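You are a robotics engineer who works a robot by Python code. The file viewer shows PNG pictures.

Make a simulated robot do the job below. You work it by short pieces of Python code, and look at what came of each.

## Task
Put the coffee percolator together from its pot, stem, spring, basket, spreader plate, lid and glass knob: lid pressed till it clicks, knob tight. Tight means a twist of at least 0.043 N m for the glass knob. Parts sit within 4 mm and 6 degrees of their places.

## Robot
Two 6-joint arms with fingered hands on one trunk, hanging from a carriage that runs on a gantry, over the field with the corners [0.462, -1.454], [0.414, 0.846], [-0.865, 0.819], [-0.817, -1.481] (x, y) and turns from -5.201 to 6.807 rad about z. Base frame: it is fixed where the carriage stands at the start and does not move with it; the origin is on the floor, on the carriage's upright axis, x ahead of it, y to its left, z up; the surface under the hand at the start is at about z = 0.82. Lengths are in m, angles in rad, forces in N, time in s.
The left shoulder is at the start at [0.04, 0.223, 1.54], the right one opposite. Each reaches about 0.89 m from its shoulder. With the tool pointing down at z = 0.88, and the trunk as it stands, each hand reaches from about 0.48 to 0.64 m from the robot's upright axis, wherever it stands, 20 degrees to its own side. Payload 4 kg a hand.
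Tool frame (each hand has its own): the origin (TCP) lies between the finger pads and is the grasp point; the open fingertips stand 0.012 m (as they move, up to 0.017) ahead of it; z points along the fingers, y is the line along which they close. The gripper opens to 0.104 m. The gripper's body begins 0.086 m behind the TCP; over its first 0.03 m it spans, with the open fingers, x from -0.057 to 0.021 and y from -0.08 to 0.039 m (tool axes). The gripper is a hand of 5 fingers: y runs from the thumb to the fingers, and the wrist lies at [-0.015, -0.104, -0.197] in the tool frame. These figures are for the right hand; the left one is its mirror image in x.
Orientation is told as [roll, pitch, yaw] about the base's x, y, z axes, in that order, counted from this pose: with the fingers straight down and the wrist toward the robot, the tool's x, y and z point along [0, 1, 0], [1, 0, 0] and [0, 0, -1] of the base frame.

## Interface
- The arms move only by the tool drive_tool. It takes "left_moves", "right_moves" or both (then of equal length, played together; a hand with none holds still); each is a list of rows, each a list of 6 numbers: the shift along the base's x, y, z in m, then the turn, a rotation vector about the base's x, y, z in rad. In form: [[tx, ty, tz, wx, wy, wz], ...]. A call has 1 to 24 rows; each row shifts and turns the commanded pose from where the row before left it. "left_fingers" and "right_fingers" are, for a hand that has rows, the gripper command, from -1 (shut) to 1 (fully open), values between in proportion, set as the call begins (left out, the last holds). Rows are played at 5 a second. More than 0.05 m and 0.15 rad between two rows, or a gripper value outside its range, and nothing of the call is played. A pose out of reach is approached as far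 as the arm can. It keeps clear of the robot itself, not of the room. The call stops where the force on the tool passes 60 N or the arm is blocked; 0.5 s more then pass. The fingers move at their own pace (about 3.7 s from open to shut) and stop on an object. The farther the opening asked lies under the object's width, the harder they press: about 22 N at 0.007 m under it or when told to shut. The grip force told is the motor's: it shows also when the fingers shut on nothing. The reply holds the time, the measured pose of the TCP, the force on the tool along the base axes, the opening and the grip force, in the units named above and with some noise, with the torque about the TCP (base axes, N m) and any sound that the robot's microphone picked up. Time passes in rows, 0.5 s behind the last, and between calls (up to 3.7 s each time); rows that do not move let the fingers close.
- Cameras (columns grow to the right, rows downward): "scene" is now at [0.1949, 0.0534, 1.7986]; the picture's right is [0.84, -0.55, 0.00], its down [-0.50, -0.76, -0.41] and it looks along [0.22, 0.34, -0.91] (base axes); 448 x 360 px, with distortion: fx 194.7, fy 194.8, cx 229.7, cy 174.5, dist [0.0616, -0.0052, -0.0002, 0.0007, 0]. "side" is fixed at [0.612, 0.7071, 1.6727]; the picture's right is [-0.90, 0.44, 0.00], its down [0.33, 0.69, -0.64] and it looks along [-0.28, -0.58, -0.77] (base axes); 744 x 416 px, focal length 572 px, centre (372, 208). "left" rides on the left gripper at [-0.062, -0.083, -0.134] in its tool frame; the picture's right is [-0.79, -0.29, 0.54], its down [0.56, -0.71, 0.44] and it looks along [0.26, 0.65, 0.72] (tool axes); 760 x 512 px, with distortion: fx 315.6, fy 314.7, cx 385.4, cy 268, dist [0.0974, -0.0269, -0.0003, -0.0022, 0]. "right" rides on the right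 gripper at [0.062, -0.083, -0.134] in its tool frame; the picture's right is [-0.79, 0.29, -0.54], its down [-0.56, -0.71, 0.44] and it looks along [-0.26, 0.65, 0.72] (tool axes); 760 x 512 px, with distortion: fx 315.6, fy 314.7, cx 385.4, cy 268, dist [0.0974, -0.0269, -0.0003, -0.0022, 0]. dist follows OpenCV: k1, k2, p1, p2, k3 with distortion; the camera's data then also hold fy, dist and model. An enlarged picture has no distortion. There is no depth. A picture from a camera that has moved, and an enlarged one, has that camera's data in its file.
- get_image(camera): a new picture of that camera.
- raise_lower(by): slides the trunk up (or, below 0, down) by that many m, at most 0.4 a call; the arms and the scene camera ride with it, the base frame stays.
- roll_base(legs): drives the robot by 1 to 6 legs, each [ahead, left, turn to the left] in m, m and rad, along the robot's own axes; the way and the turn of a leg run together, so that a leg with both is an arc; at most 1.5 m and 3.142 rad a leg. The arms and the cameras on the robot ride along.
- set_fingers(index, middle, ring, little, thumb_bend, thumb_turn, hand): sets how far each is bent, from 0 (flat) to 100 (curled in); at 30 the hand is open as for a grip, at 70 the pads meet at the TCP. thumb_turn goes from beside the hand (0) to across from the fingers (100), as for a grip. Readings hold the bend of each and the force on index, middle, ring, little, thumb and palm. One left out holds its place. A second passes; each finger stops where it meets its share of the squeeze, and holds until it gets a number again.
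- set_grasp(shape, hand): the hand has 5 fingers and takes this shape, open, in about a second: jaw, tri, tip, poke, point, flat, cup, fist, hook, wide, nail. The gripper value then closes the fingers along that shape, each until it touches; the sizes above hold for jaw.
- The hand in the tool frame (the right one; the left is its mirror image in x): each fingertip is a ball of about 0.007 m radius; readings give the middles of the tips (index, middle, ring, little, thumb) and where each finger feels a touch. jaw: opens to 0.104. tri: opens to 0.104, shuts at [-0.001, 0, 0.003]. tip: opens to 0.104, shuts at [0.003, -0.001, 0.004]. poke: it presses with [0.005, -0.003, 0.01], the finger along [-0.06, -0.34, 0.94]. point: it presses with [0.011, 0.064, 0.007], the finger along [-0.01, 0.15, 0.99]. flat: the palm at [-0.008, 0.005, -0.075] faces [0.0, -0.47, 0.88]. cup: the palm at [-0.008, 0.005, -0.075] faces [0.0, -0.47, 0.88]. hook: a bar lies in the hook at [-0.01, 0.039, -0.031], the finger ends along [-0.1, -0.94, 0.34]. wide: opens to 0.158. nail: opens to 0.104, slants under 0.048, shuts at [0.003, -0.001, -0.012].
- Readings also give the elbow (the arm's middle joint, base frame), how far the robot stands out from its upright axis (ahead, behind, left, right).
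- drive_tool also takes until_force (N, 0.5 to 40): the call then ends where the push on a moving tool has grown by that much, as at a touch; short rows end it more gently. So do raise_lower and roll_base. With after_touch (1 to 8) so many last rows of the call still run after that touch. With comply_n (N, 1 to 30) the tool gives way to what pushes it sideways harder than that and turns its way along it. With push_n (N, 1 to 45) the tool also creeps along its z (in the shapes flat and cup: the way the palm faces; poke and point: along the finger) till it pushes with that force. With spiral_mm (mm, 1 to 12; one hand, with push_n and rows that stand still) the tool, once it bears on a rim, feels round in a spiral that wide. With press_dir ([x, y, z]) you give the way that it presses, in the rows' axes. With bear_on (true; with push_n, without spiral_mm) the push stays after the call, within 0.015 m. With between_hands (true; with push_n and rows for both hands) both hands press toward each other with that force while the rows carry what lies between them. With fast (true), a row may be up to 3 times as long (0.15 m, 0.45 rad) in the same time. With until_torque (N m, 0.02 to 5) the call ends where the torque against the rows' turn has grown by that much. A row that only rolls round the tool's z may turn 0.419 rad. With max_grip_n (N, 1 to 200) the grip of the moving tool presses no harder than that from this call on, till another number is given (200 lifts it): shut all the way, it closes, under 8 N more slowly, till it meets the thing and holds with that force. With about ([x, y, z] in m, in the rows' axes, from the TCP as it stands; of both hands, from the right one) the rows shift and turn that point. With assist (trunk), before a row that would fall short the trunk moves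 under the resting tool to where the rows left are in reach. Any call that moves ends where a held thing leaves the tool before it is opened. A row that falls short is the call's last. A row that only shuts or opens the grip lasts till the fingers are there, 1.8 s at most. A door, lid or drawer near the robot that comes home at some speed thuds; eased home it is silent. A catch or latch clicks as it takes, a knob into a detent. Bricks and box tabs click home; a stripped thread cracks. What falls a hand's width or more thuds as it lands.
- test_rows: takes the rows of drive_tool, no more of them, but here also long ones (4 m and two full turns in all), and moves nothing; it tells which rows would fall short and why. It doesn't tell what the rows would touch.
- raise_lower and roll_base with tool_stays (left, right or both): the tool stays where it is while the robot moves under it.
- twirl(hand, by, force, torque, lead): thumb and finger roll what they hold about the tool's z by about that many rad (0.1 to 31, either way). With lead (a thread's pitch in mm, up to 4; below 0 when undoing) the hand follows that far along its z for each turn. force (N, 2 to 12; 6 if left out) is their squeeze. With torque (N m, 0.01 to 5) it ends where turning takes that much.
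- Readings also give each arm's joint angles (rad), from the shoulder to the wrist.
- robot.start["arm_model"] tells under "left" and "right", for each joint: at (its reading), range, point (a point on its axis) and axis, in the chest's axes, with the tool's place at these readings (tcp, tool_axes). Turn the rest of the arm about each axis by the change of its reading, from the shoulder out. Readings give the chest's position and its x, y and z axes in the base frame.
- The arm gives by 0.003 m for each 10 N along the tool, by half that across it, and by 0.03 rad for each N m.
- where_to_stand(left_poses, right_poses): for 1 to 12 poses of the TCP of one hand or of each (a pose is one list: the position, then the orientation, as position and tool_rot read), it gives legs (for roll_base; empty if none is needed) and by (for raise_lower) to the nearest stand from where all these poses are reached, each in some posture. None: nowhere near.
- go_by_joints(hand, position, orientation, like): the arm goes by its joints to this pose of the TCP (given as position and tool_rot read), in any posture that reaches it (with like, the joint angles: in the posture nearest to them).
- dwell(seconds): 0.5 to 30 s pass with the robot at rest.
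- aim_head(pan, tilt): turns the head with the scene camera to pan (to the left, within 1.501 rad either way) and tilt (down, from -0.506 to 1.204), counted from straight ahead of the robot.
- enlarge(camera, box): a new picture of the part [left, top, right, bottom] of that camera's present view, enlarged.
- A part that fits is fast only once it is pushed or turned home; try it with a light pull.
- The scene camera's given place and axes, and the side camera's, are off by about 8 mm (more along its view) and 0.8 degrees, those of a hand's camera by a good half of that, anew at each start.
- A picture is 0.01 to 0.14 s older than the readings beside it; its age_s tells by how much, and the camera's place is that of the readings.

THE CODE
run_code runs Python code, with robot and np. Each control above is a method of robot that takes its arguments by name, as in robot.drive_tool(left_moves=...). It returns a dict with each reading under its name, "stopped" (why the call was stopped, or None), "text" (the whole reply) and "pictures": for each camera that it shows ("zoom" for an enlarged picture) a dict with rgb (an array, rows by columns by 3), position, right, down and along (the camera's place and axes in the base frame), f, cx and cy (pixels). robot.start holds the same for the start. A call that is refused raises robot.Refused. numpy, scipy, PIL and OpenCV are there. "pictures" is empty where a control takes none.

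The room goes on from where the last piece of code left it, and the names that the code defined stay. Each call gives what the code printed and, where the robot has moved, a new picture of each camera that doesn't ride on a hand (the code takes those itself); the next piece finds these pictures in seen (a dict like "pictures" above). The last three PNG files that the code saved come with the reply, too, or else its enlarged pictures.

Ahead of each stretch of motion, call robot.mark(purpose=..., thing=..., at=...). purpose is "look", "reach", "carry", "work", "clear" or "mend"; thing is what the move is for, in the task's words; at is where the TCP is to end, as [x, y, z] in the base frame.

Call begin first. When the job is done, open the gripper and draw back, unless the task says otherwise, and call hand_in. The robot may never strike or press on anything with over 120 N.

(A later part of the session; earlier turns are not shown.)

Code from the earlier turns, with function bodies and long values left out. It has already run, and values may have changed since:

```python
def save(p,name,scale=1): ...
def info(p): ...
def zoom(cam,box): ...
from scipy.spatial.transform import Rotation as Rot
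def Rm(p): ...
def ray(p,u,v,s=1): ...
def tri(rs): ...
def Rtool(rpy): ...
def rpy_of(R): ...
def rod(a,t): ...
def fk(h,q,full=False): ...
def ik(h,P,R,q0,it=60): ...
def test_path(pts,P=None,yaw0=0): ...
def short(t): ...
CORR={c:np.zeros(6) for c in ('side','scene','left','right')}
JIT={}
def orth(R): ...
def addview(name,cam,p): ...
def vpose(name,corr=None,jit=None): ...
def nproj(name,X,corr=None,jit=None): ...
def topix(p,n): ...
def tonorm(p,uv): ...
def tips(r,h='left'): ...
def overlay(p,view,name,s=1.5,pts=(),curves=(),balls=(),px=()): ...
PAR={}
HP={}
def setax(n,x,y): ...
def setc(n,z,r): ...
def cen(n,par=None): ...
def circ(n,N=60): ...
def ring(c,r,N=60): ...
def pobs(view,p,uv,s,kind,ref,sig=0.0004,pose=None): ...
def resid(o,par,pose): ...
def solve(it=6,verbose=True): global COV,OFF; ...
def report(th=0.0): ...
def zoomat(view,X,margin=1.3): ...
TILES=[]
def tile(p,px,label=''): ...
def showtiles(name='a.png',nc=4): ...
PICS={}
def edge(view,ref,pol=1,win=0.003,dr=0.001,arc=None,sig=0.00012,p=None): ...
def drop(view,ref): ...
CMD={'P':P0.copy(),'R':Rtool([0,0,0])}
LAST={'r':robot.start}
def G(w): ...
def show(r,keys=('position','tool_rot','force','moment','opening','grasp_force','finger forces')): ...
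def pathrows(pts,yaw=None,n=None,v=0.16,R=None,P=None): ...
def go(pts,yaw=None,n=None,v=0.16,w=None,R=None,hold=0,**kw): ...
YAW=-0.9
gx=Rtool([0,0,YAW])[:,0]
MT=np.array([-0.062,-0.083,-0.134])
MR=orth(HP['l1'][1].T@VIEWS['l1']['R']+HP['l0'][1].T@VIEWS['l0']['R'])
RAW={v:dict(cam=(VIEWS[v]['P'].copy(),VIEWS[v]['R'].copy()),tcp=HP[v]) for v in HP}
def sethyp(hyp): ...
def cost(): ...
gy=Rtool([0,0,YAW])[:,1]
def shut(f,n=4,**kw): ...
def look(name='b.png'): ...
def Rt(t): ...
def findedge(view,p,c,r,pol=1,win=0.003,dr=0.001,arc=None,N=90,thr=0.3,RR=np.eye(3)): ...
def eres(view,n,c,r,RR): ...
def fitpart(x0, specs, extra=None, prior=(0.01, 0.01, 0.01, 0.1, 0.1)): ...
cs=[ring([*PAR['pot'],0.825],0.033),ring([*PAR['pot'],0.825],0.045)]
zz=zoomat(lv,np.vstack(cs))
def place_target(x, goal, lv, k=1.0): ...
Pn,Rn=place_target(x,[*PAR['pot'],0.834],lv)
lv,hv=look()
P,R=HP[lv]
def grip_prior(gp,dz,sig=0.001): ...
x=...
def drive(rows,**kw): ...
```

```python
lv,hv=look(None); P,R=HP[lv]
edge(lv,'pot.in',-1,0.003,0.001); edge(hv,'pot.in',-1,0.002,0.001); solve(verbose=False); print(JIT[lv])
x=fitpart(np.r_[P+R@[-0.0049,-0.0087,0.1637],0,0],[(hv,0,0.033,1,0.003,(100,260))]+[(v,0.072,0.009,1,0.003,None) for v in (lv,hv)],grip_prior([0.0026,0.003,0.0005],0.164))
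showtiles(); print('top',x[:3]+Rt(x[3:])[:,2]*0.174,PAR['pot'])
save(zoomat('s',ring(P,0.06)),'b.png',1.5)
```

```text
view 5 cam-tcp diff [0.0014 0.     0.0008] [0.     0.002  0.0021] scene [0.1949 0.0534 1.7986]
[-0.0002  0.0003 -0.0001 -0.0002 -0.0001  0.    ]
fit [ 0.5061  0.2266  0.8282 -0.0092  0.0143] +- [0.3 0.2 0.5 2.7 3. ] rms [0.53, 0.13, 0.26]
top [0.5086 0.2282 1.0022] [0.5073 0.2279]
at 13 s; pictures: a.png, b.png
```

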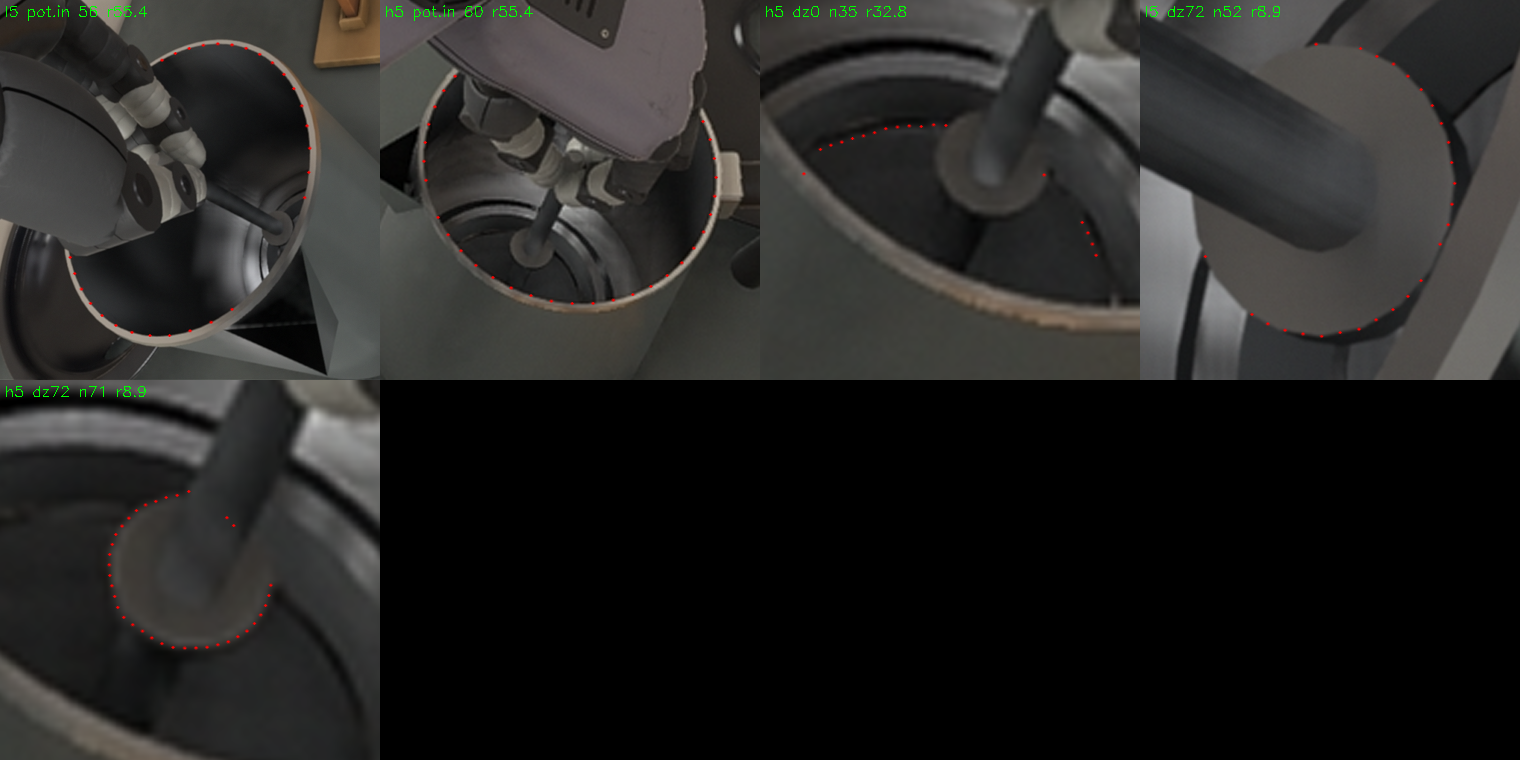

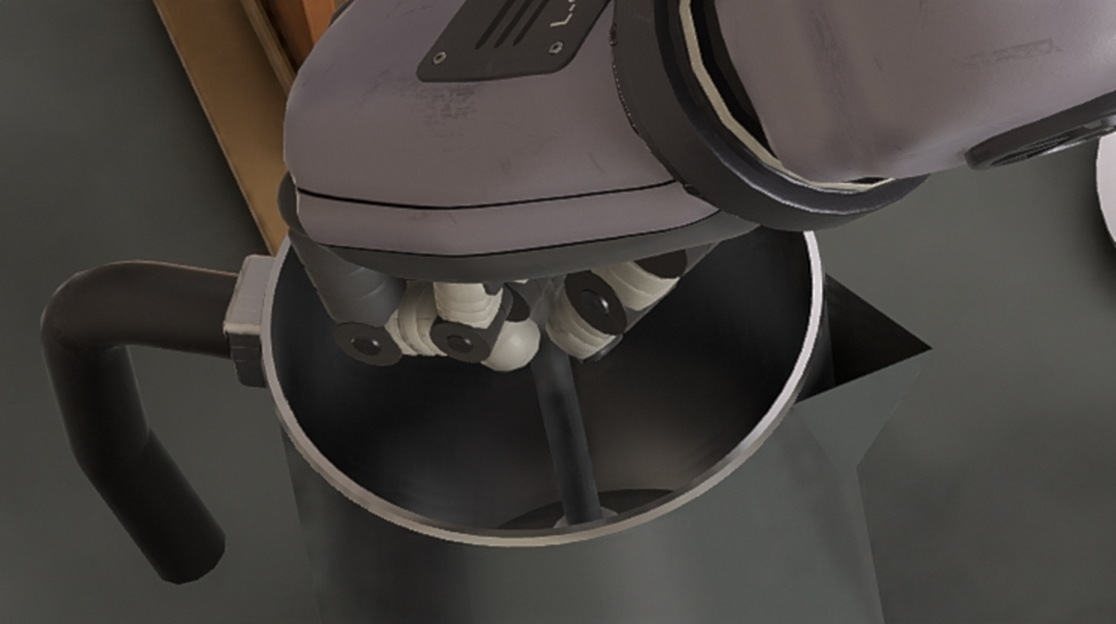

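```python
HANDPTS=np.array([[-0.015,0.032,0.011],[0.018,0.032,0.011],[0,-0.034,0.011],[-0.022,0.056,-0.025],[0.02,0.058,-0.025],[-0.024,0.05,-0.08],[0.058,0.035,-0.015],[0.058,-0.02,-0.03],[0.058,0.04,-0.08],[0,-0.058,-0.03],[-0.08,-0.1,-0.115],[-0.08,-0.065,-0.115],[0.015,-0.16,-0.14],[0.07,-0.1,-0.14]])
def potclear(Q,R,extra=None):
    pts=HANDPTS if extra is None else np.vstack([HANDPTS,extra]); out=[]
    for q in Q:
        X=q+pts@R.T; d=np.hypot(np.maximum(np.linalg.norm(X[:,:2]-PAR['pot'],axis=1)-0.062,0),np.maximum(X[:,2]-0.997,0))
        d2=np.linalg.norm(X-PAR['spout'],axis=1)-0.005; out.append(min(d.min(),d2.min()))
    return np.round(np.array(out)*1000).astype(int)
Rv=Rtool([0,0,YAW])
sp=np.r_[PAR['spring'],0.868]-0.002*gx-0.0005*gy
c=CMD['P'].copy(); pts=[(c[0],c[1],1.055),(sp[0],sp[1],1.05),sp]
rows,Q,_=pathrows(pts,yaw=YAW,v=0.2); print(np.c_[Q,potclear(Q,Rv)])
robot.mark(purpose='clear',thing='stem',at=[float(c[0]),float(c[1]),1.04])
r=drive([[0,0,0]],left_fingers=G(0.034))
robot.mark(purpose='reach',thing='spring',at=[float(sp[0]),float(sp[1]),0.836])
r=go(pts,yaw=YAW,v=0.2)
lv,hv=look(); P,R=HP[lv]
setc('spring.in',PAR['spring.top'][0],0.0058); setax('st2',*PAR['pot']); setc('st2.tip',1.001,0.0026); setax('st3',*PAR['pot']); setc('st3.col',0.899,0.009)
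edge(lv,'spring.in',-1,0.003,0.0004); edge(lv,'bask.rim',1,0.003,0.001); edge(lv,'bask.hole',-1,0.003,0.0003); edge(lv,'lid.rim',1,0.003,0.001); edge(lv,'lid.col',1,0.003,0.001); edge(hv,'pot.in',-1,0.002,0.001)
edge('s','st2.tip',1,0.003,0.0003); edge(hv,'st2.tip',1,0.003,0.0003); edge(hv,'st3.col',1,0.003,0.0003); showtiles()
```

```text
[[ 0.5043  0.2283  0.9924  0.    ]
 [ 0.5039  0.2291  1.0047  0.    ]
 [ 0.4992  0.2388  1.0301 22.    ]
 [ 0.4853  0.267   1.0488 41.    ]
 [ 0.4691  0.3001  1.0526 45.    ]
 [ 0.4535  0.3319  1.0431 41.    ]
 [ 0.4425  0.3543  1.016  44.    ]
 [ 0.4364  0.3668  0.9816 36.    ]
 [ 0.4331  0.3736  0.9452 43.    ]
 [ 0.4314  0.3769  0.9083 45.    ]
 [ 0.431   0.3779  0.8804 47.    ]
 [ 0.4309  0.378   0.868  48.    ]]
t 14.0 stopped: None | position [0.5043, 0.2282, 0.9922] | tool_rot [0.036, -0.075, -0.903] | force [0.2, -0.5, 0.1] | moment [0.03, -0.01, 0.02] | opening 0.0342 | grasp_force 0.0 | finger forces [0.1, 0.0, 0.0, 0.1, 0.0, 0.0]
    left_mean force : [-0.17, -0.13, 0.01]
    right_mean force : [-0.2, -0.14, -0.14]
    left joints allow a turn about the tool's z of : [2.094, -1.222]
t 16.6 stopped: None | position [0.4325, 0.3811, 0.8685] | tool_rot [0.003, -0.003, -0.9] | force [0.0, 0.1, -0.1] | moment [0.03, 0.02, 0.0] | opening 0.0348 | grasp_force 0.0 | finger forces [0.0, 0.0, 0.0, 0.1, 0.0, 0.0]
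    left joints allow a turn about the tool's z of : [0.349, -3.142]
view 6 cam-tcp diff [0.0025 0.0002 0.0017] [-0.001  -0.0011  0.002 ] scene [0.1949 0.0534 1.7986]
l6 lid.col out of view
at 17 s; pictures: scene, side, b.png, a.png
```

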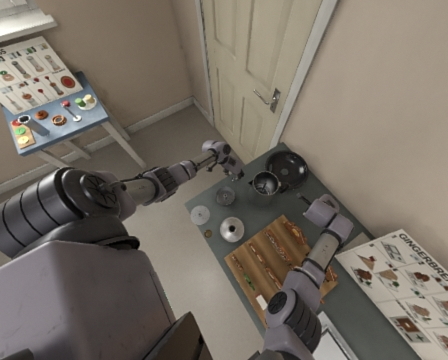

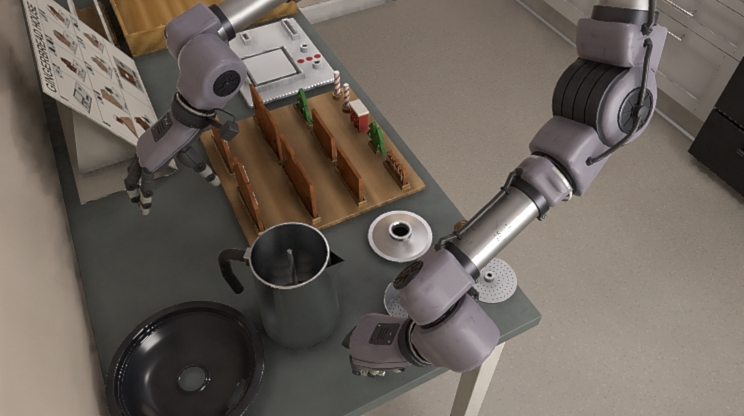

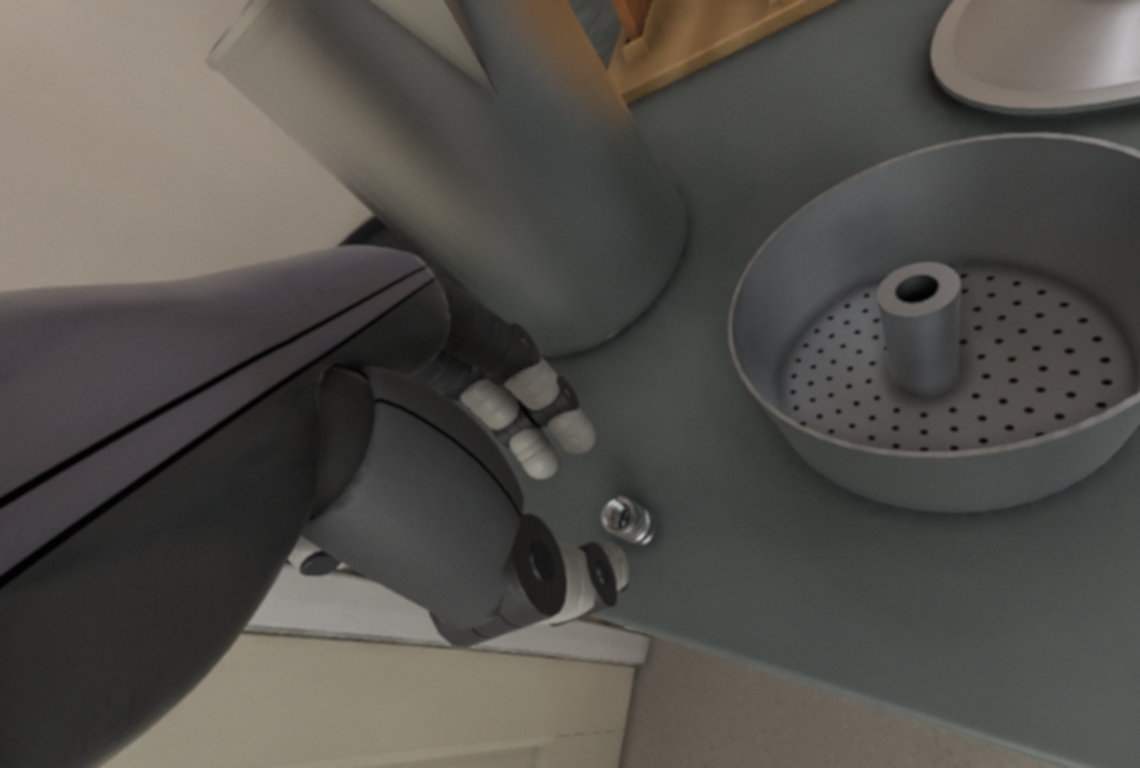

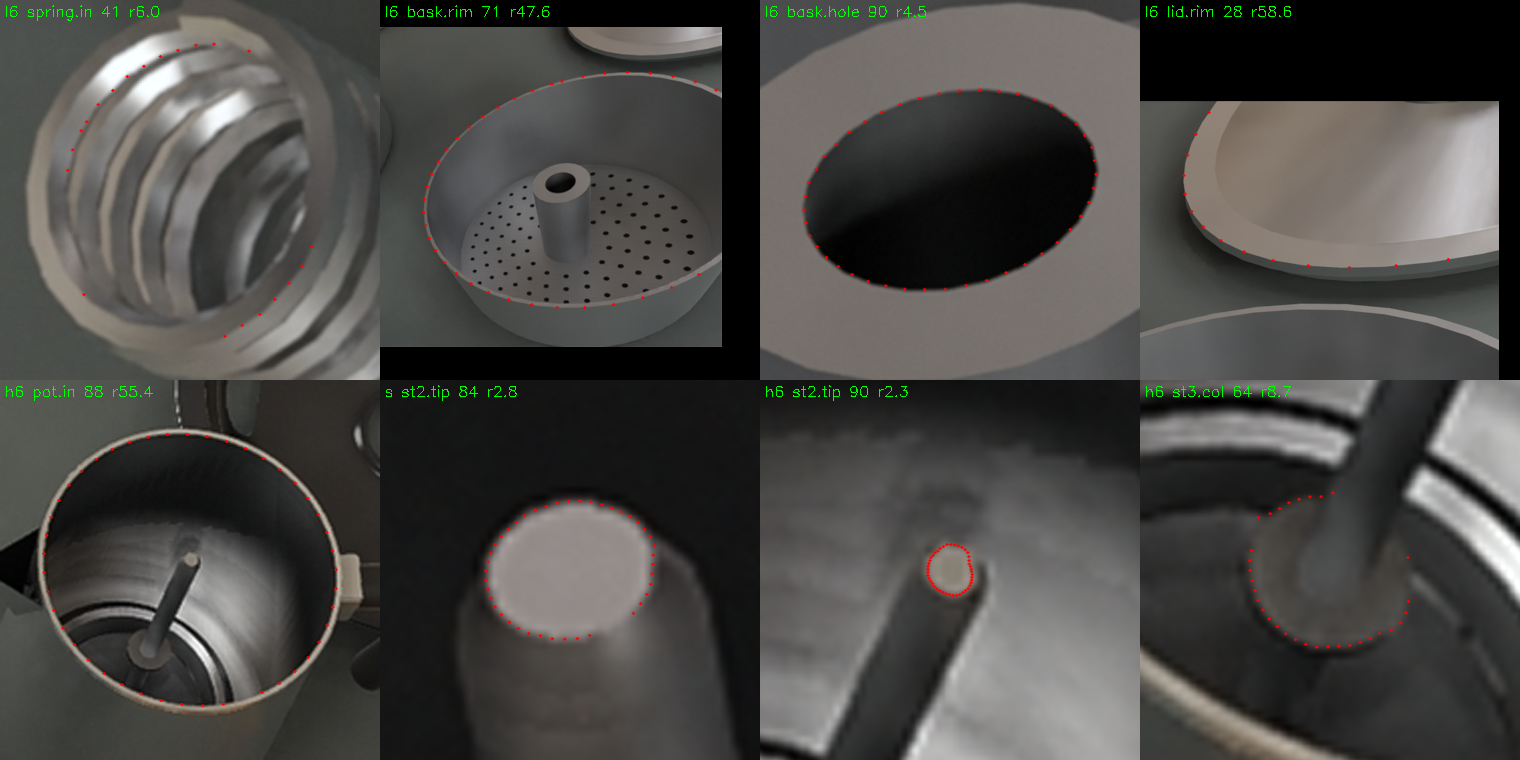

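```python
drop(lv,'spring.in'); del PAR['spring.in']
L=robot.get_image(camera='left')['pictures']['left']; print(L['position'],PICS[lv]['position'],L['age_s'])
def cmdpos():
    r=robot.test_rows(left_moves=[[0,0,0,0,0,0]]); T=np.array(r['left fingertips at the last pose, as now bent (base frame)'])
    return (T-np.array(LAST['r']['left_fingertips'])@CMD['R'].T).mean(0)
print('cmd',cmdpos(),CMD['P'])
for hyp in ('cam','tcp'):
    sethyp(hyp); solve(verbose=False); print(hyp,cost(),CORR['left'],PAR['pot'],PAR['pot.in'],PAR['spread.rim'],cen('st2.tip'),cen('st3.col'),cen('stem.tip')); print(np.array([JIT[v] for v in RAW])*1000)
def handpose(v):
    # hand pose as the pictures place it
    P,R=vpose(v); c=CORR['left']; Rn=R@Rot.from_rotvec(c[3:]).as_matrix().T; Pn=P-Rn@c[:3]; Rh=Rn@MR.T; return Pn-Rh@MT,Rh
P,R=handpose(lv); print(P,'spring in tool',(cen('spring.top')-P)@R)
cs=[circ('spring.top',30),ring([*PAR['spring'],0.822],0.0073,30)]
overlay(zoomat(lv,np.vstack(cs+[tips(LAST['r'])[[0,1,4]]])),lv,'a.png',curves=cs,balls=[(P+R@X,.007) for X in np.array(LAST['r']['left_fingertips'])])
```

```text
[0.3343 0.4078 1.0038] [0.3343 0.4078 1.0038] 0.035
cmd [0.431  0.3784 0.8681] [0.4309 0.378  0.868 ]
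cam (np.float64(120.55783786752913), np.float64(24.831955041332296)) [0.0011 0.0031 0.003  0.0054 0.0034 0.0039] [0.5073 0.2288] [0.996  0.0555] [0.8247 0.0489] [0.5067 0.2291 1.0032] [0.4969 0.2234 0.9302] [0.5036 0.3642 0.9992]
[[-0.0324 -0.3077  1.0574  0.4939 -1.0889 -0.2418]
 [-0.5953 -0.809   0.3507  0.5039 -0.3211 -0.2432]
 [ 0.3232  0.5616 -0.2276 -0.5076  0.594   0.5848]
 [-0.0737 -0.1185  0.0342  0.086   0.7351 -0.3638]
 [ 0.08   -0.0643 -0.6575  0.0392 -0.0318 -0.0235]
 [-0.511   0.3283  0.1075 -0.2069 -0.3317  0.064 ]
 [ 0.8316  0.4727 -0.6042 -0.2591  0.5384  0.3317]]
tcp (np.float64(111.36420115062946), np.float64(20.26972545589134)) [0.0011 0.003  0.0051 0.0042 0.0009 0.0007] [0.5074 0.2278] [0.9939 0.0556] [0.822  0.0489] [0.5069 0.2282 1.0011] [0.4863 0.2162 0.9595] [0.5034 0.3632 0.9968]
[[-0.0664 -0.5422 -0.1066  0.8608 -0.8473  0.3934]
 [ 0.2236 -0.9219 -0.1127  0.9294  0.9629 -0.5161]
 [ 0.1956  0.9005  0.5784 -1.0682  0.2307  0.1862]
 [ 0.1901  0.5392  0.3583 -0.5235  0.12    0.2078]
 [-0.3655 -0.0651 -0.149   0.041  -0.2617  0.0455]
 [-0.1618  0.3441  0.0289 -0.2443 -0.099   0.0322]
 [ 0.0058 -0.1937 -0.4931  0.1225 -0.0796 -0.3307]]
[0.4322 0.3811 0.8689] spring in tool [-0.0009  0.0022  0.0304]
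at 17 s; pictures: scene, side, a.png
```

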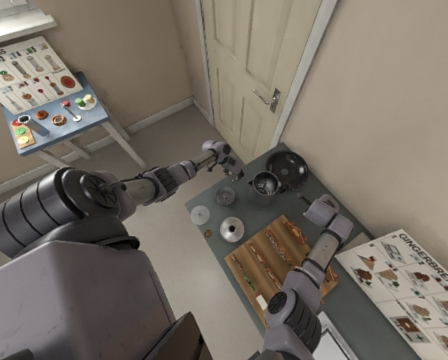

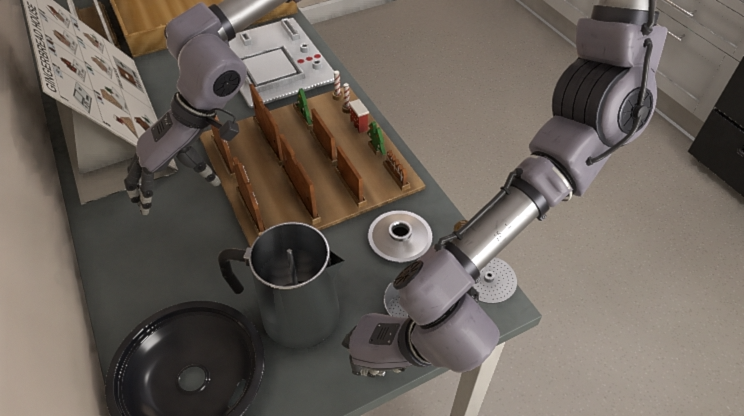

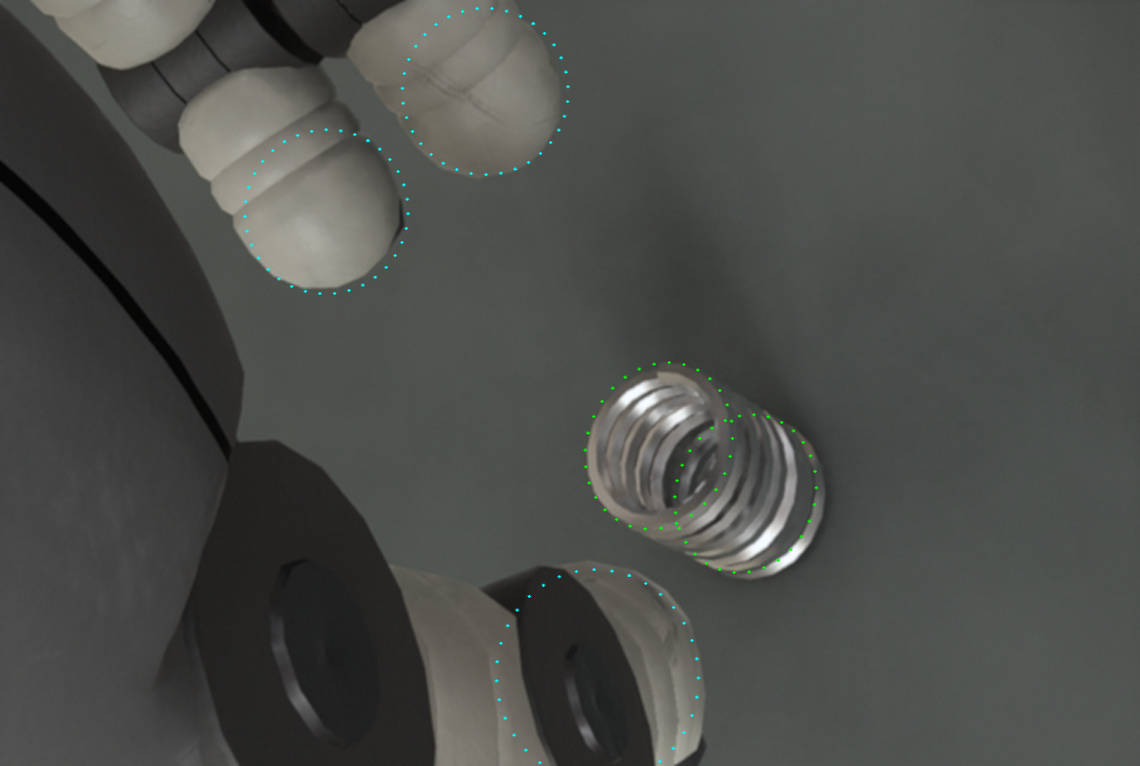

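```python
drop(hv,'st3.col'); del PAR['st3'],PAR['st3.col']
sp=np.r_[PAR['spring'],0.8343]-0.0017*gx-0.0003*gy
r=go([sp+[-0.0004,-0.0008,0]],w=0.025,n=4,hold=1); print(sp)
```

```text
t 18.0 stopped: None | position [0.4311, 0.3789, 0.8347] | tool_rot [0.003, -0.001, -0.9] | force [-0.8, 0.1, -0.4] | moment [-0.02, 0.01, -0.02] | opening 0.0236 | grasp_force 0.1 | finger forces [0.0, 0.0, 0.0, 0.1, 0.0, 0.1]
    left joints allow a turn about the tool's z of : [0.0, -1.047]
[0.4314 0.3779 0.8343]
at 18 s; pictures: scene, side
```

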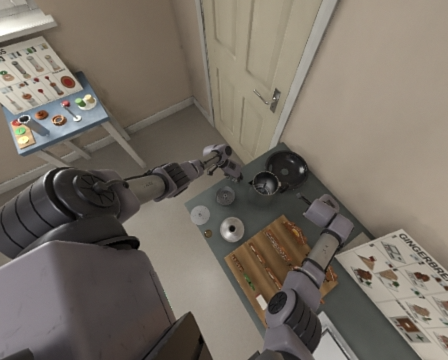

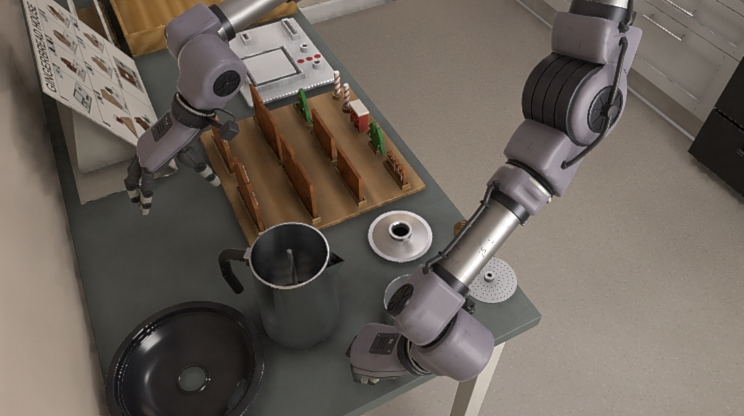

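```python
r=shut(6,1)
lv,hv=look(None); P,R=HP[lv]
edge(lv,'bask.rim',1,0.003,0.001); edge(lv,'bask.hole',-1,0.003,0.0003); TILES.clear(); solve(verbose=False); print(JIT[lv])
P,R=handpose(lv)
cs=[circ('spring.top',30),ring([*PAR['spring'],0.8205],0.0073,30)]
overlay(zoomat(lv,np.vstack(cs+[tips(LAST['r'])[[0,1,4]]]),2),lv,'a.png',curves=cs)
overlay(zoomat(hv,np.vstack(cs)),hv,'b.png',2.5,curves=cs)
```

```text
t 19.5 stopped: None | position [0.4312, 0.379, 0.8348] | tool_rot [0.005, -0.001, -0.9] | force [0.0, -0.3, 0.0] | moment [0.0, 0.01, 0.0] | opening 0.0082 | grasp_force 4.3 | finger forces [2.2, 2.7, 0.0, 0.0, 4.3, 0.0]
    left_mean force : [0.09, -0.12, 0.06]
    left_touch : [[-0.0031, 0.0069, 0.0046], [0.0054, 0.0073, 0.0033], None, None, [-0.0005, -0.006, 0.0034]]
    right_mean force : [-0.12, -0.16, 0.12]
    left joints allow a turn about the tool's z of : [0.0, -1.047]
[[-0.0058, 0.0112, 0.0036], [0.0098, 0.0101, 0.0043], [0.0258, -0.0069, -0.0601], [0.0416, -0.0103, -0.0662], [0.0002, -0.0118, 0.0033]]
view 7 cam-tcp diff [ 0.0007  0.0003 -0.001 ] [-0.0035 -0.0004  0.0015] scene [0.1949 0.0534 1.7986]
[ 0.0004 -0.0003 -0.0002  0.0002  0.0002 -0.    ]
at 20 s; pictures: scene, side, a.png, b.png
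```

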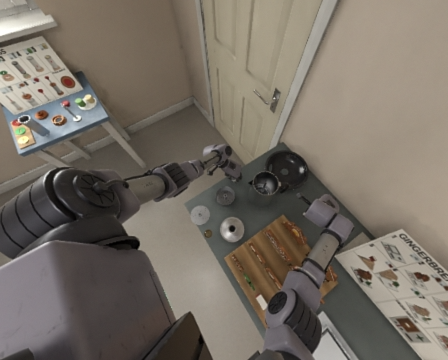

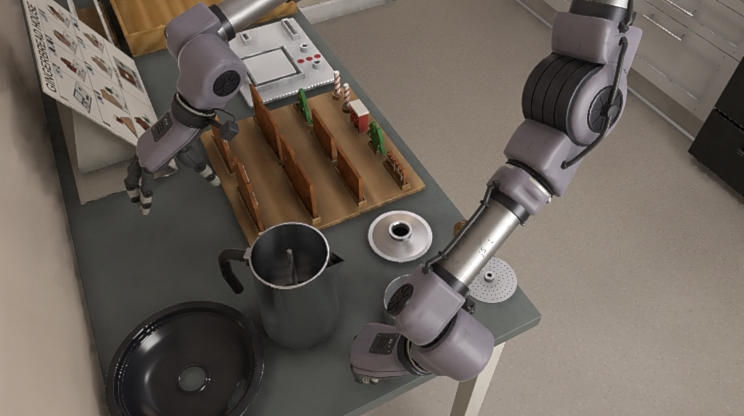

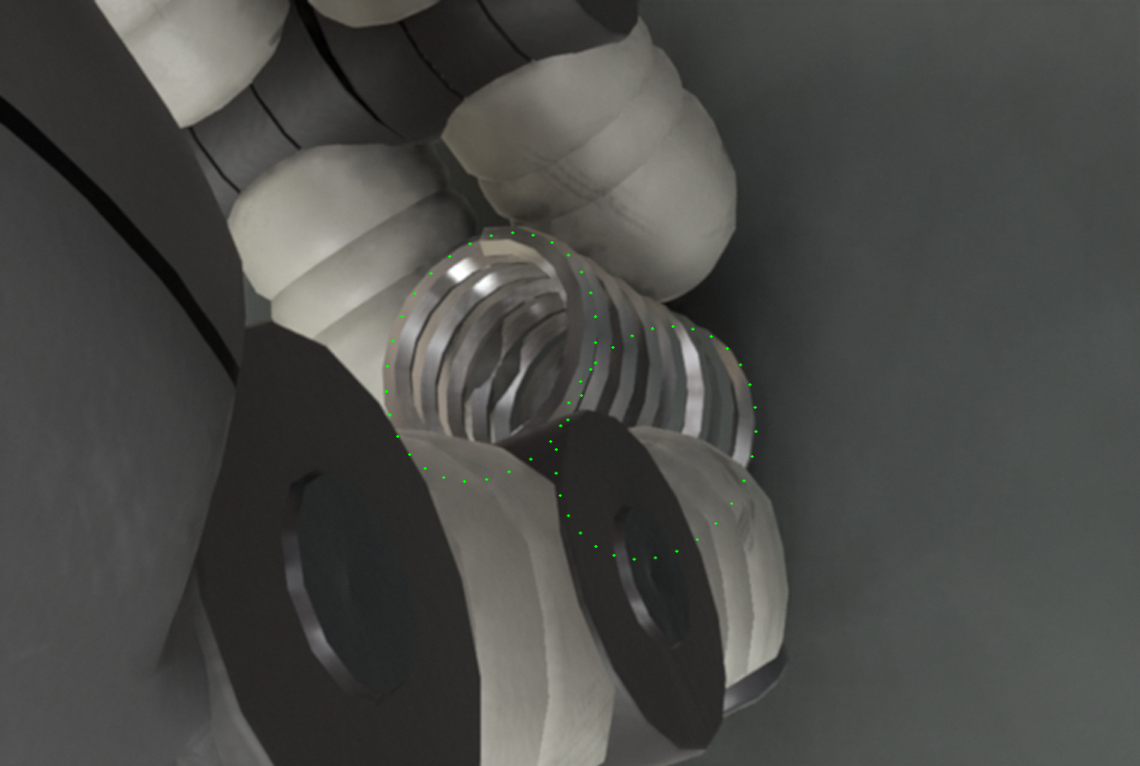

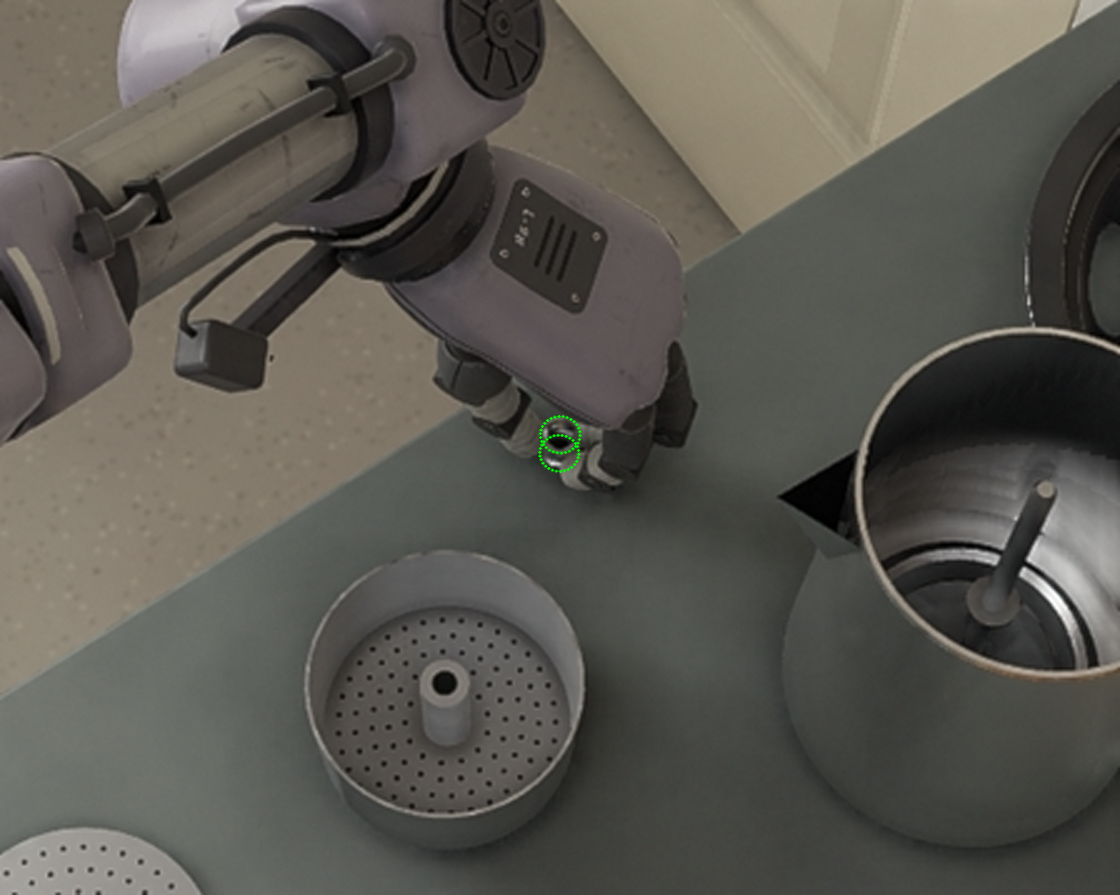

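```python
spT=(cen('spring.top')-P)@R; spB=(np.r_[PAR['spring'],0.8205]-P)@R; print(spT,spB,cen('st2.tip'))
e=cen('st2.tip')+[0,0,0.007]-Rv@spB; c=CMD['P'].copy()
pts=[(c[0],c[1],1.06),(e[0],e[1],1.065),e]
rows,Q,_=pathrows(pts,v=0.2); print(potclear(Q,Rv))
robot.mark(purpose='carry',thing='spring',at=[float(e[0]),float(e[1]),0.985])
r=go(pts,v=0.18,hold=1); print(e,r['left_fingertips'])
lv,hv=look(None)
edge(lv,'pot.in',-1,0.003,0.001); edge(hv,'pot.in',-1,0.002,0.001); TILES.clear(); solve(verbose=False); print(JIT[lv])
P,R=handpose(lv); print('tip in tool',(cen('st2.tip')-P)@R)
cs=[ring(P+R@spT,0.0073,30),ring(P+R@spB,0.0073,30),circ('st2.tip',12),ring(cen('st2.tip')-[0,0,0.04],0.0038,12)]
overlay(zoomat(lv,np.vstack(cs),1.3),lv,'a.png',curves=cs)
overlay(zoomat(hv,np.vstack(cs)),hv,'b.png',2.5,curves=cs)
overlay(zoomat('s',np.vstack(cs)),'s','c.png',1.5,curves=cs)
```

```text
[ 0.0018  0.0013 -0.0035] [0.0018 0.0013 0.0144] [0.5069 0.2281 1.001 ]
[47 47 46 43 40 35 45 46 54 54 45 26 14]
t 22.7 stopped: None | position [0.506, 0.2271, 1.0219] | tool_rot [-0.003, -0.004, -0.901] | force [-0.5, -0.3, -0.3] | moment [-0.02, 0.0, -0.02] | opening 0.0065 | grasp_force 5.6 | finger forces [2.8, 3.0, 0.0, 0.0, 5.5, 0.0]
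    left_touch : [[-0.0028, 0.0078, 0.0039], [0.0059, 0.0055, 0.0035], None, None, [0.0004, -0.0061, 0.0029]]
    left joints allow a turn about the tool's z of : [2.094, -1.047]
[0.5047 0.228  1.0224] [[-0.0057, 0.0095, 0.0039], [0.0098, 0.0101, 0.0043], [0.0278, -0.0052, -0.0651], [0.043, -0.0069, -0.0699], [0.0002, -0.0118, 0.0033]]
view 8 cam-tcp diff [0.0011 0.0006 0.0015] [-0.0004 -0.0004  0.0009] scene [0.1949 0.0534 1.7986]
[ 0.0004  0.0003 -0.0003 -0.0003  0.0003 -0.    ]
tip in tool [0.0017 0.0003 0.0208]
at 23 s; pictures: scene, side, a.png, b.png, c.png
```

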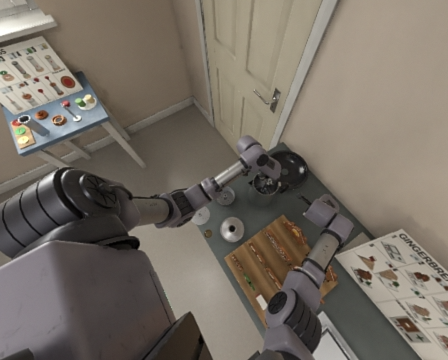

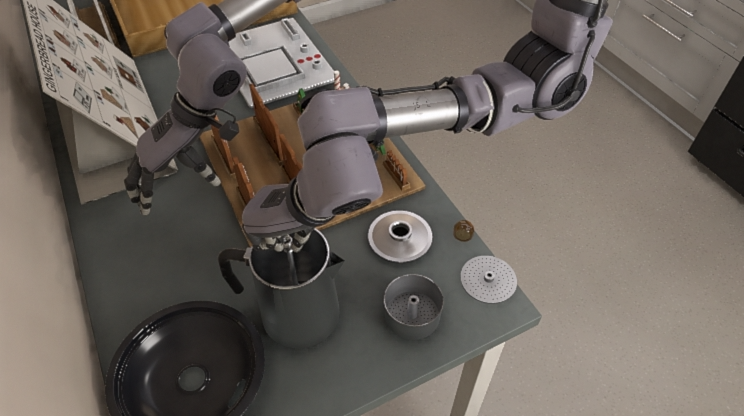

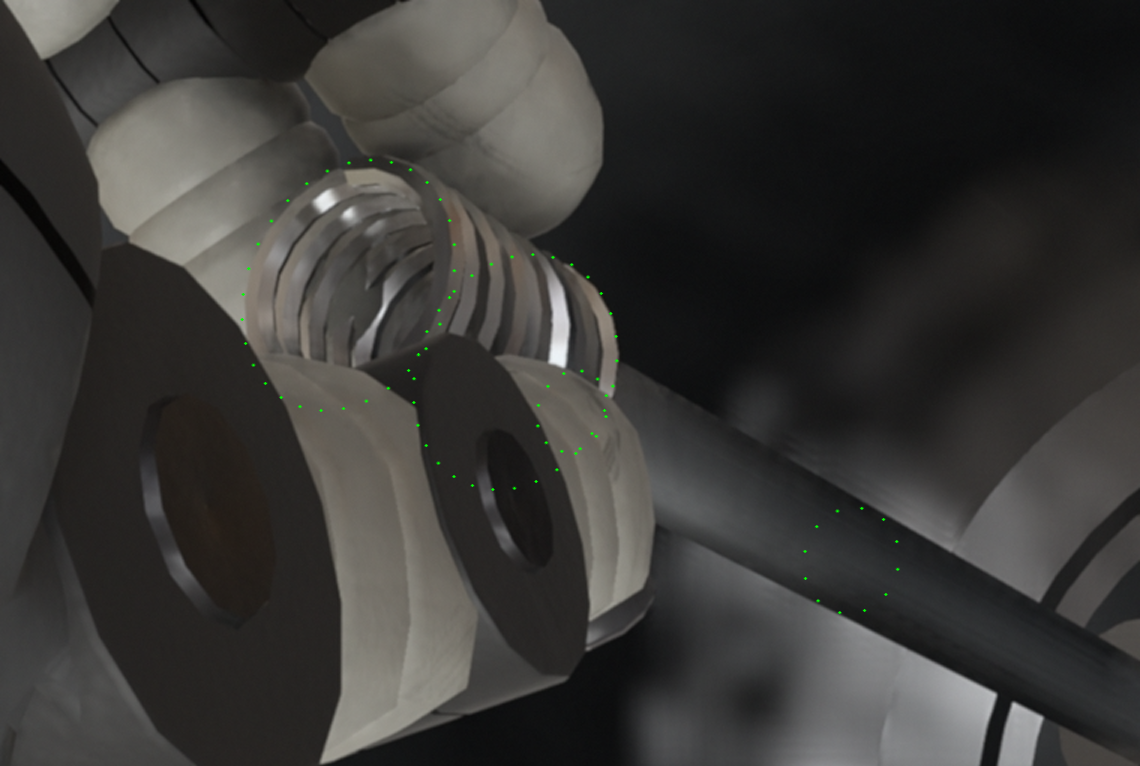

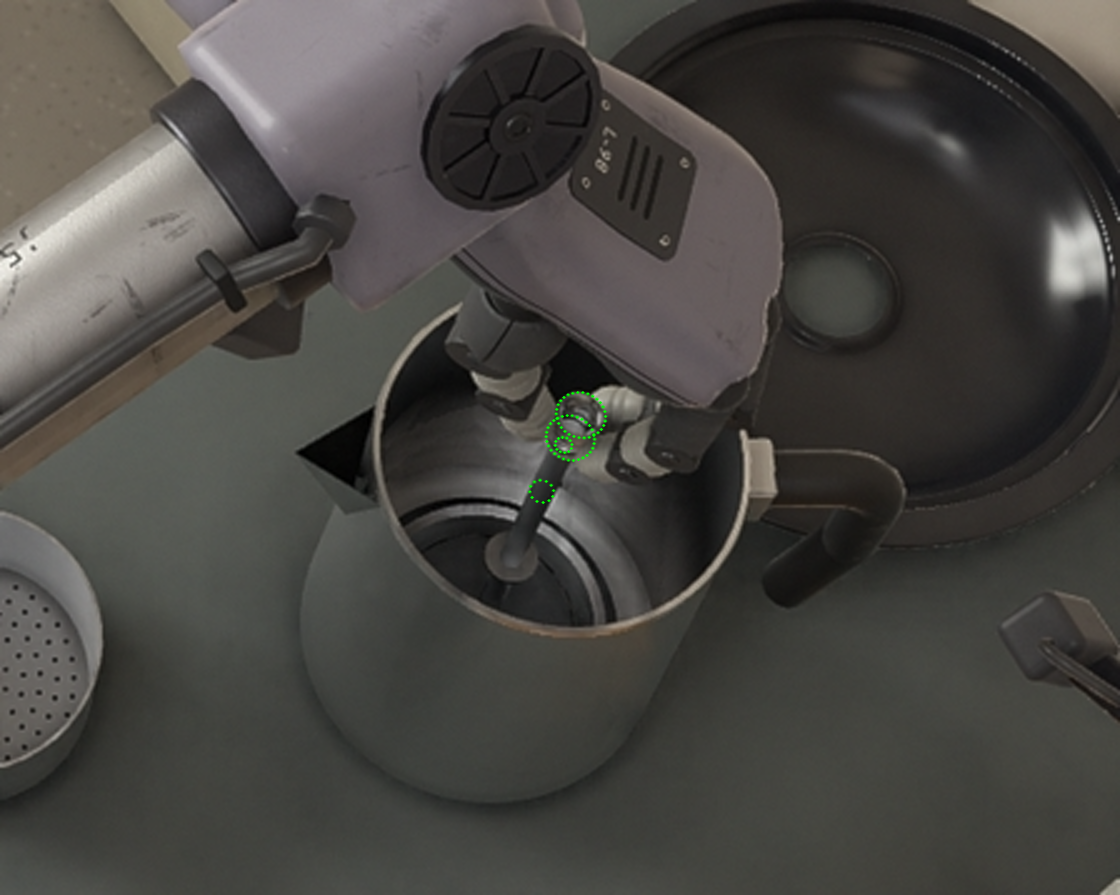

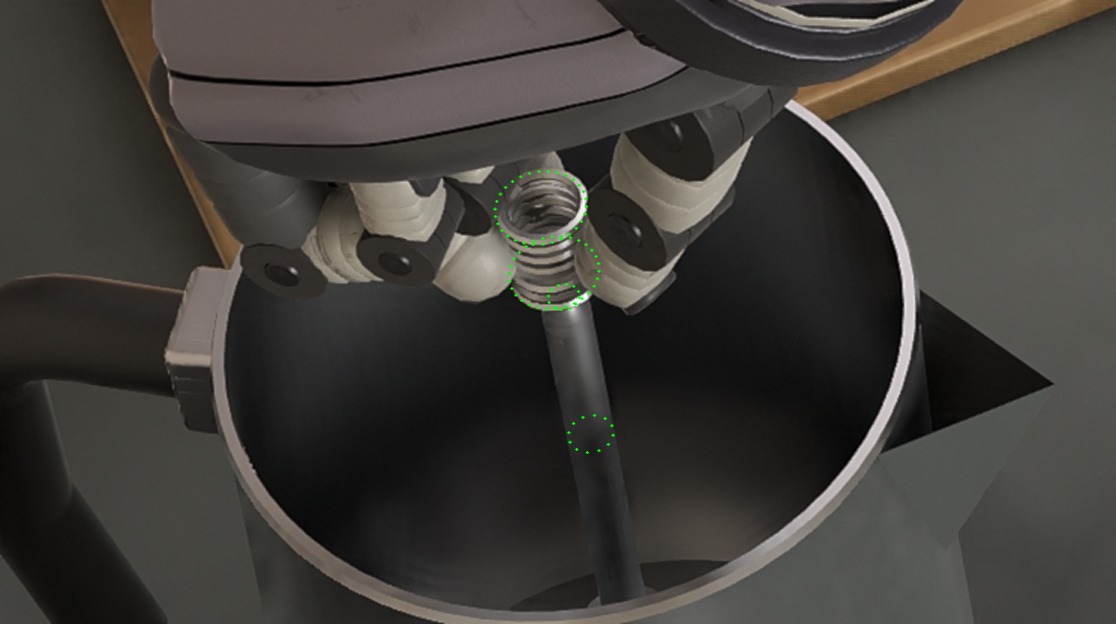

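```python
zs=zoomat('s',np.vstack(cs)); zh=zoomat(hv,np.vstack(cs))
def vray(view,p,uv,s):
    P_,R_=vpose(view); d=R_@np.r_[tonorm(p,np.array(uv)/s)[0],1]; return P_,d/np.linalg.norm(d)
def ontool(view,p,uv,s,ax,val):
    o,d=vray(view,p,uv,s); o=(o-P)@R; d=d@R; return o+d*(val-o[ax])/d[ax]
for xx in (0.052,0.056): print('little PIP',ontool('s',zs,(283,272),1.5,0,xx),'DIP',ontool('s',zs,(393,264),1.5,0,xx-0.003))
print('index PIP',ontool(hv,zh,(673,456),2.5,0,-0.016),'DIP',ontool(hv,zh,(627,472),2.5,0,-0.014),'thumb',ontool(hv,zh,(468,352),2.5,0,-0.012),ontool(hv,zh,(498,405),2.5,0,-0.010))
save(zoomat('s',ring(P+[0,0,0.03],0.08)),'a.png',1.5)
save(zoom('left',[130,270,450,490]),'b.png',1.5)
```

```text
little PIP [ 0.052   0.0102 -0.0437] DIP [ 0.049  -0.0087 -0.0534]
little PIP [ 0.056   0.0062 -0.0512] DIP [ 0.053  -0.0124 -0.0607]
index PIP [-0.016   0.0271 -0.034 ] DIP [-0.014   0.0181 -0.0092] thumb [-0.012  -0.0368 -0.0525] [-0.01   -0.0234 -0.0193]
at 23 s; pictures: a.png, b.png
```

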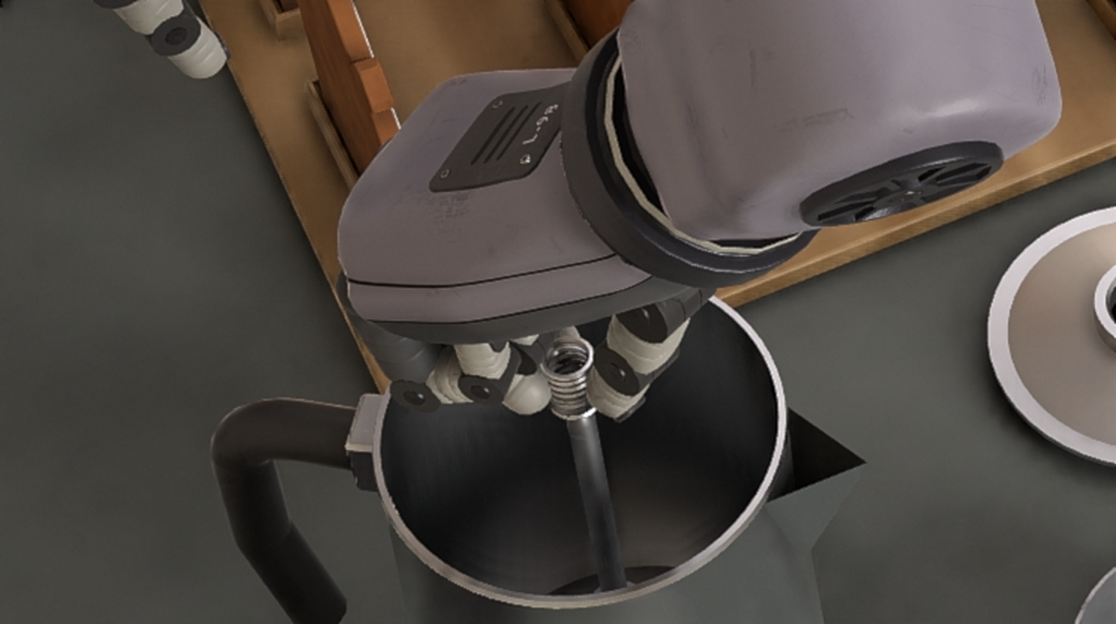

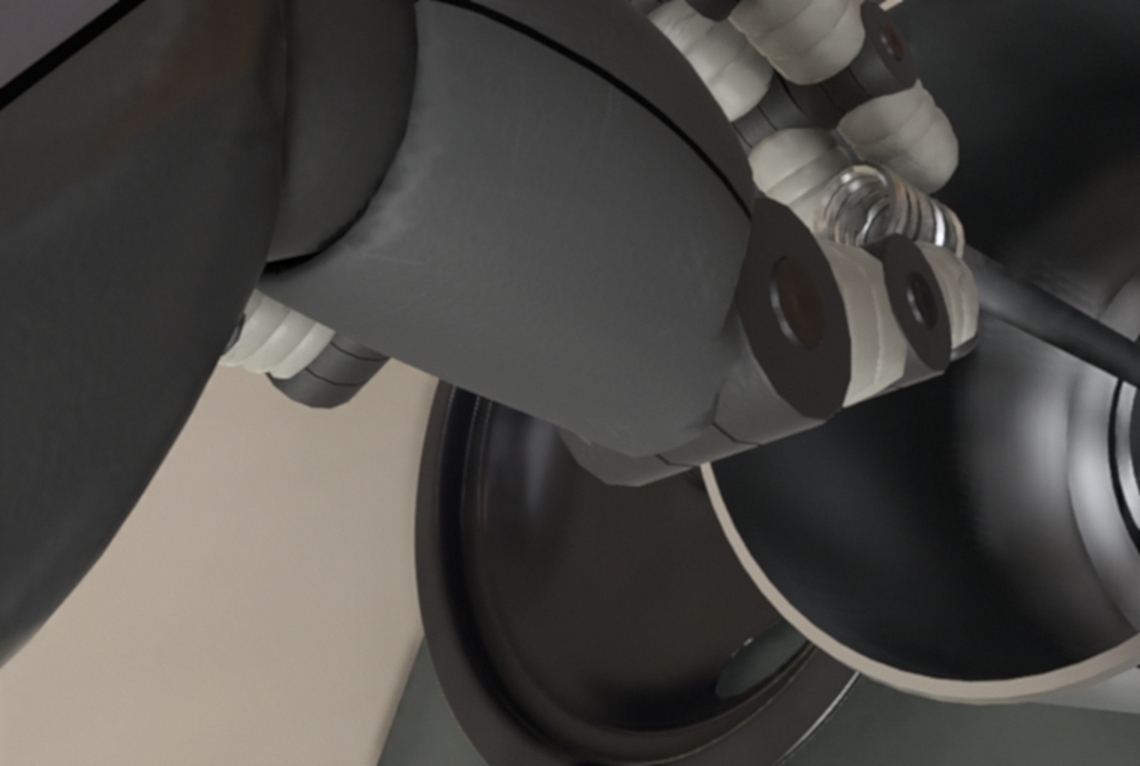

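```python
r=drive([[0.0004,-0.0003,-0.003],[0,0,-0.003],[0,0,-0.003],[0,0,-0.004]]+[[0,0,-0.0048]]*10,until_force=2.5)
print(r['left_fingertips'])
lv,hv=look(None)
edge(lv,'pot.in',-1,0.003,0.001); TILES.clear(); solve(verbose=False); print(JIT[lv])
P,R=handpose(lv); print('tip in tool',(cen('st2.tip')-P)@R)
cs=[ring(P+R@spT,0.0073,30),ring(P+R@spB,0.0073,30),circ('st2.tip',12),ring(cen('st2.tip')-[0,0,0.102],0.009,20)]
overlay(zoomat(lv,np.vstack(cs),1.3),lv,'a.png',curves=cs)
overlay(zoomat(hv,np.vstack(cs)),hv,'b.png',2.5,curves=cs)
```

```text
t 25.9 stopped: None | position [0.5042, 0.2262, 0.9609] | tool_rot [-0.003, -0.002, -0.901] | force [-0.8, 0.0, -0.3] | moment [-0.05, 0.03, 0.02] | opening 0.0075 | grasp_force 6.5 | finger forces [2.9, 3.3, 0.0, 0.1, 5.5, 0.0]
    left_touch : [[-0.0033, 0.0062, 0.0038], [0.0058, 0.0062, 0.004], None, None, [0.0006, -0.006, 0.0031]]
    left joints allow a turn about the tool's z of : [1.222, -1.222]
[[-0.0057, 0.0095, 0.0039], [0.0098, 0.0101, 0.0043], [0.0278, -0.0052, -0.0651], [0.0429, -0.0069, -0.0708], [0.0, -0.0115, 0.0014]]
view 9 cam-tcp diff [0.0009 0.0017 0.0024] [-0.0019  0.0006  0.0022] scene [0.1949 0.0534 1.7986]
[-0.0005  0.0007 -0.0006 -0.0005 -0.0004  0.    ]
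tip in tool [ 0.0025  0.0013 -0.0395]
at 26 s; pictures: scene, side, a.png, b.png
```

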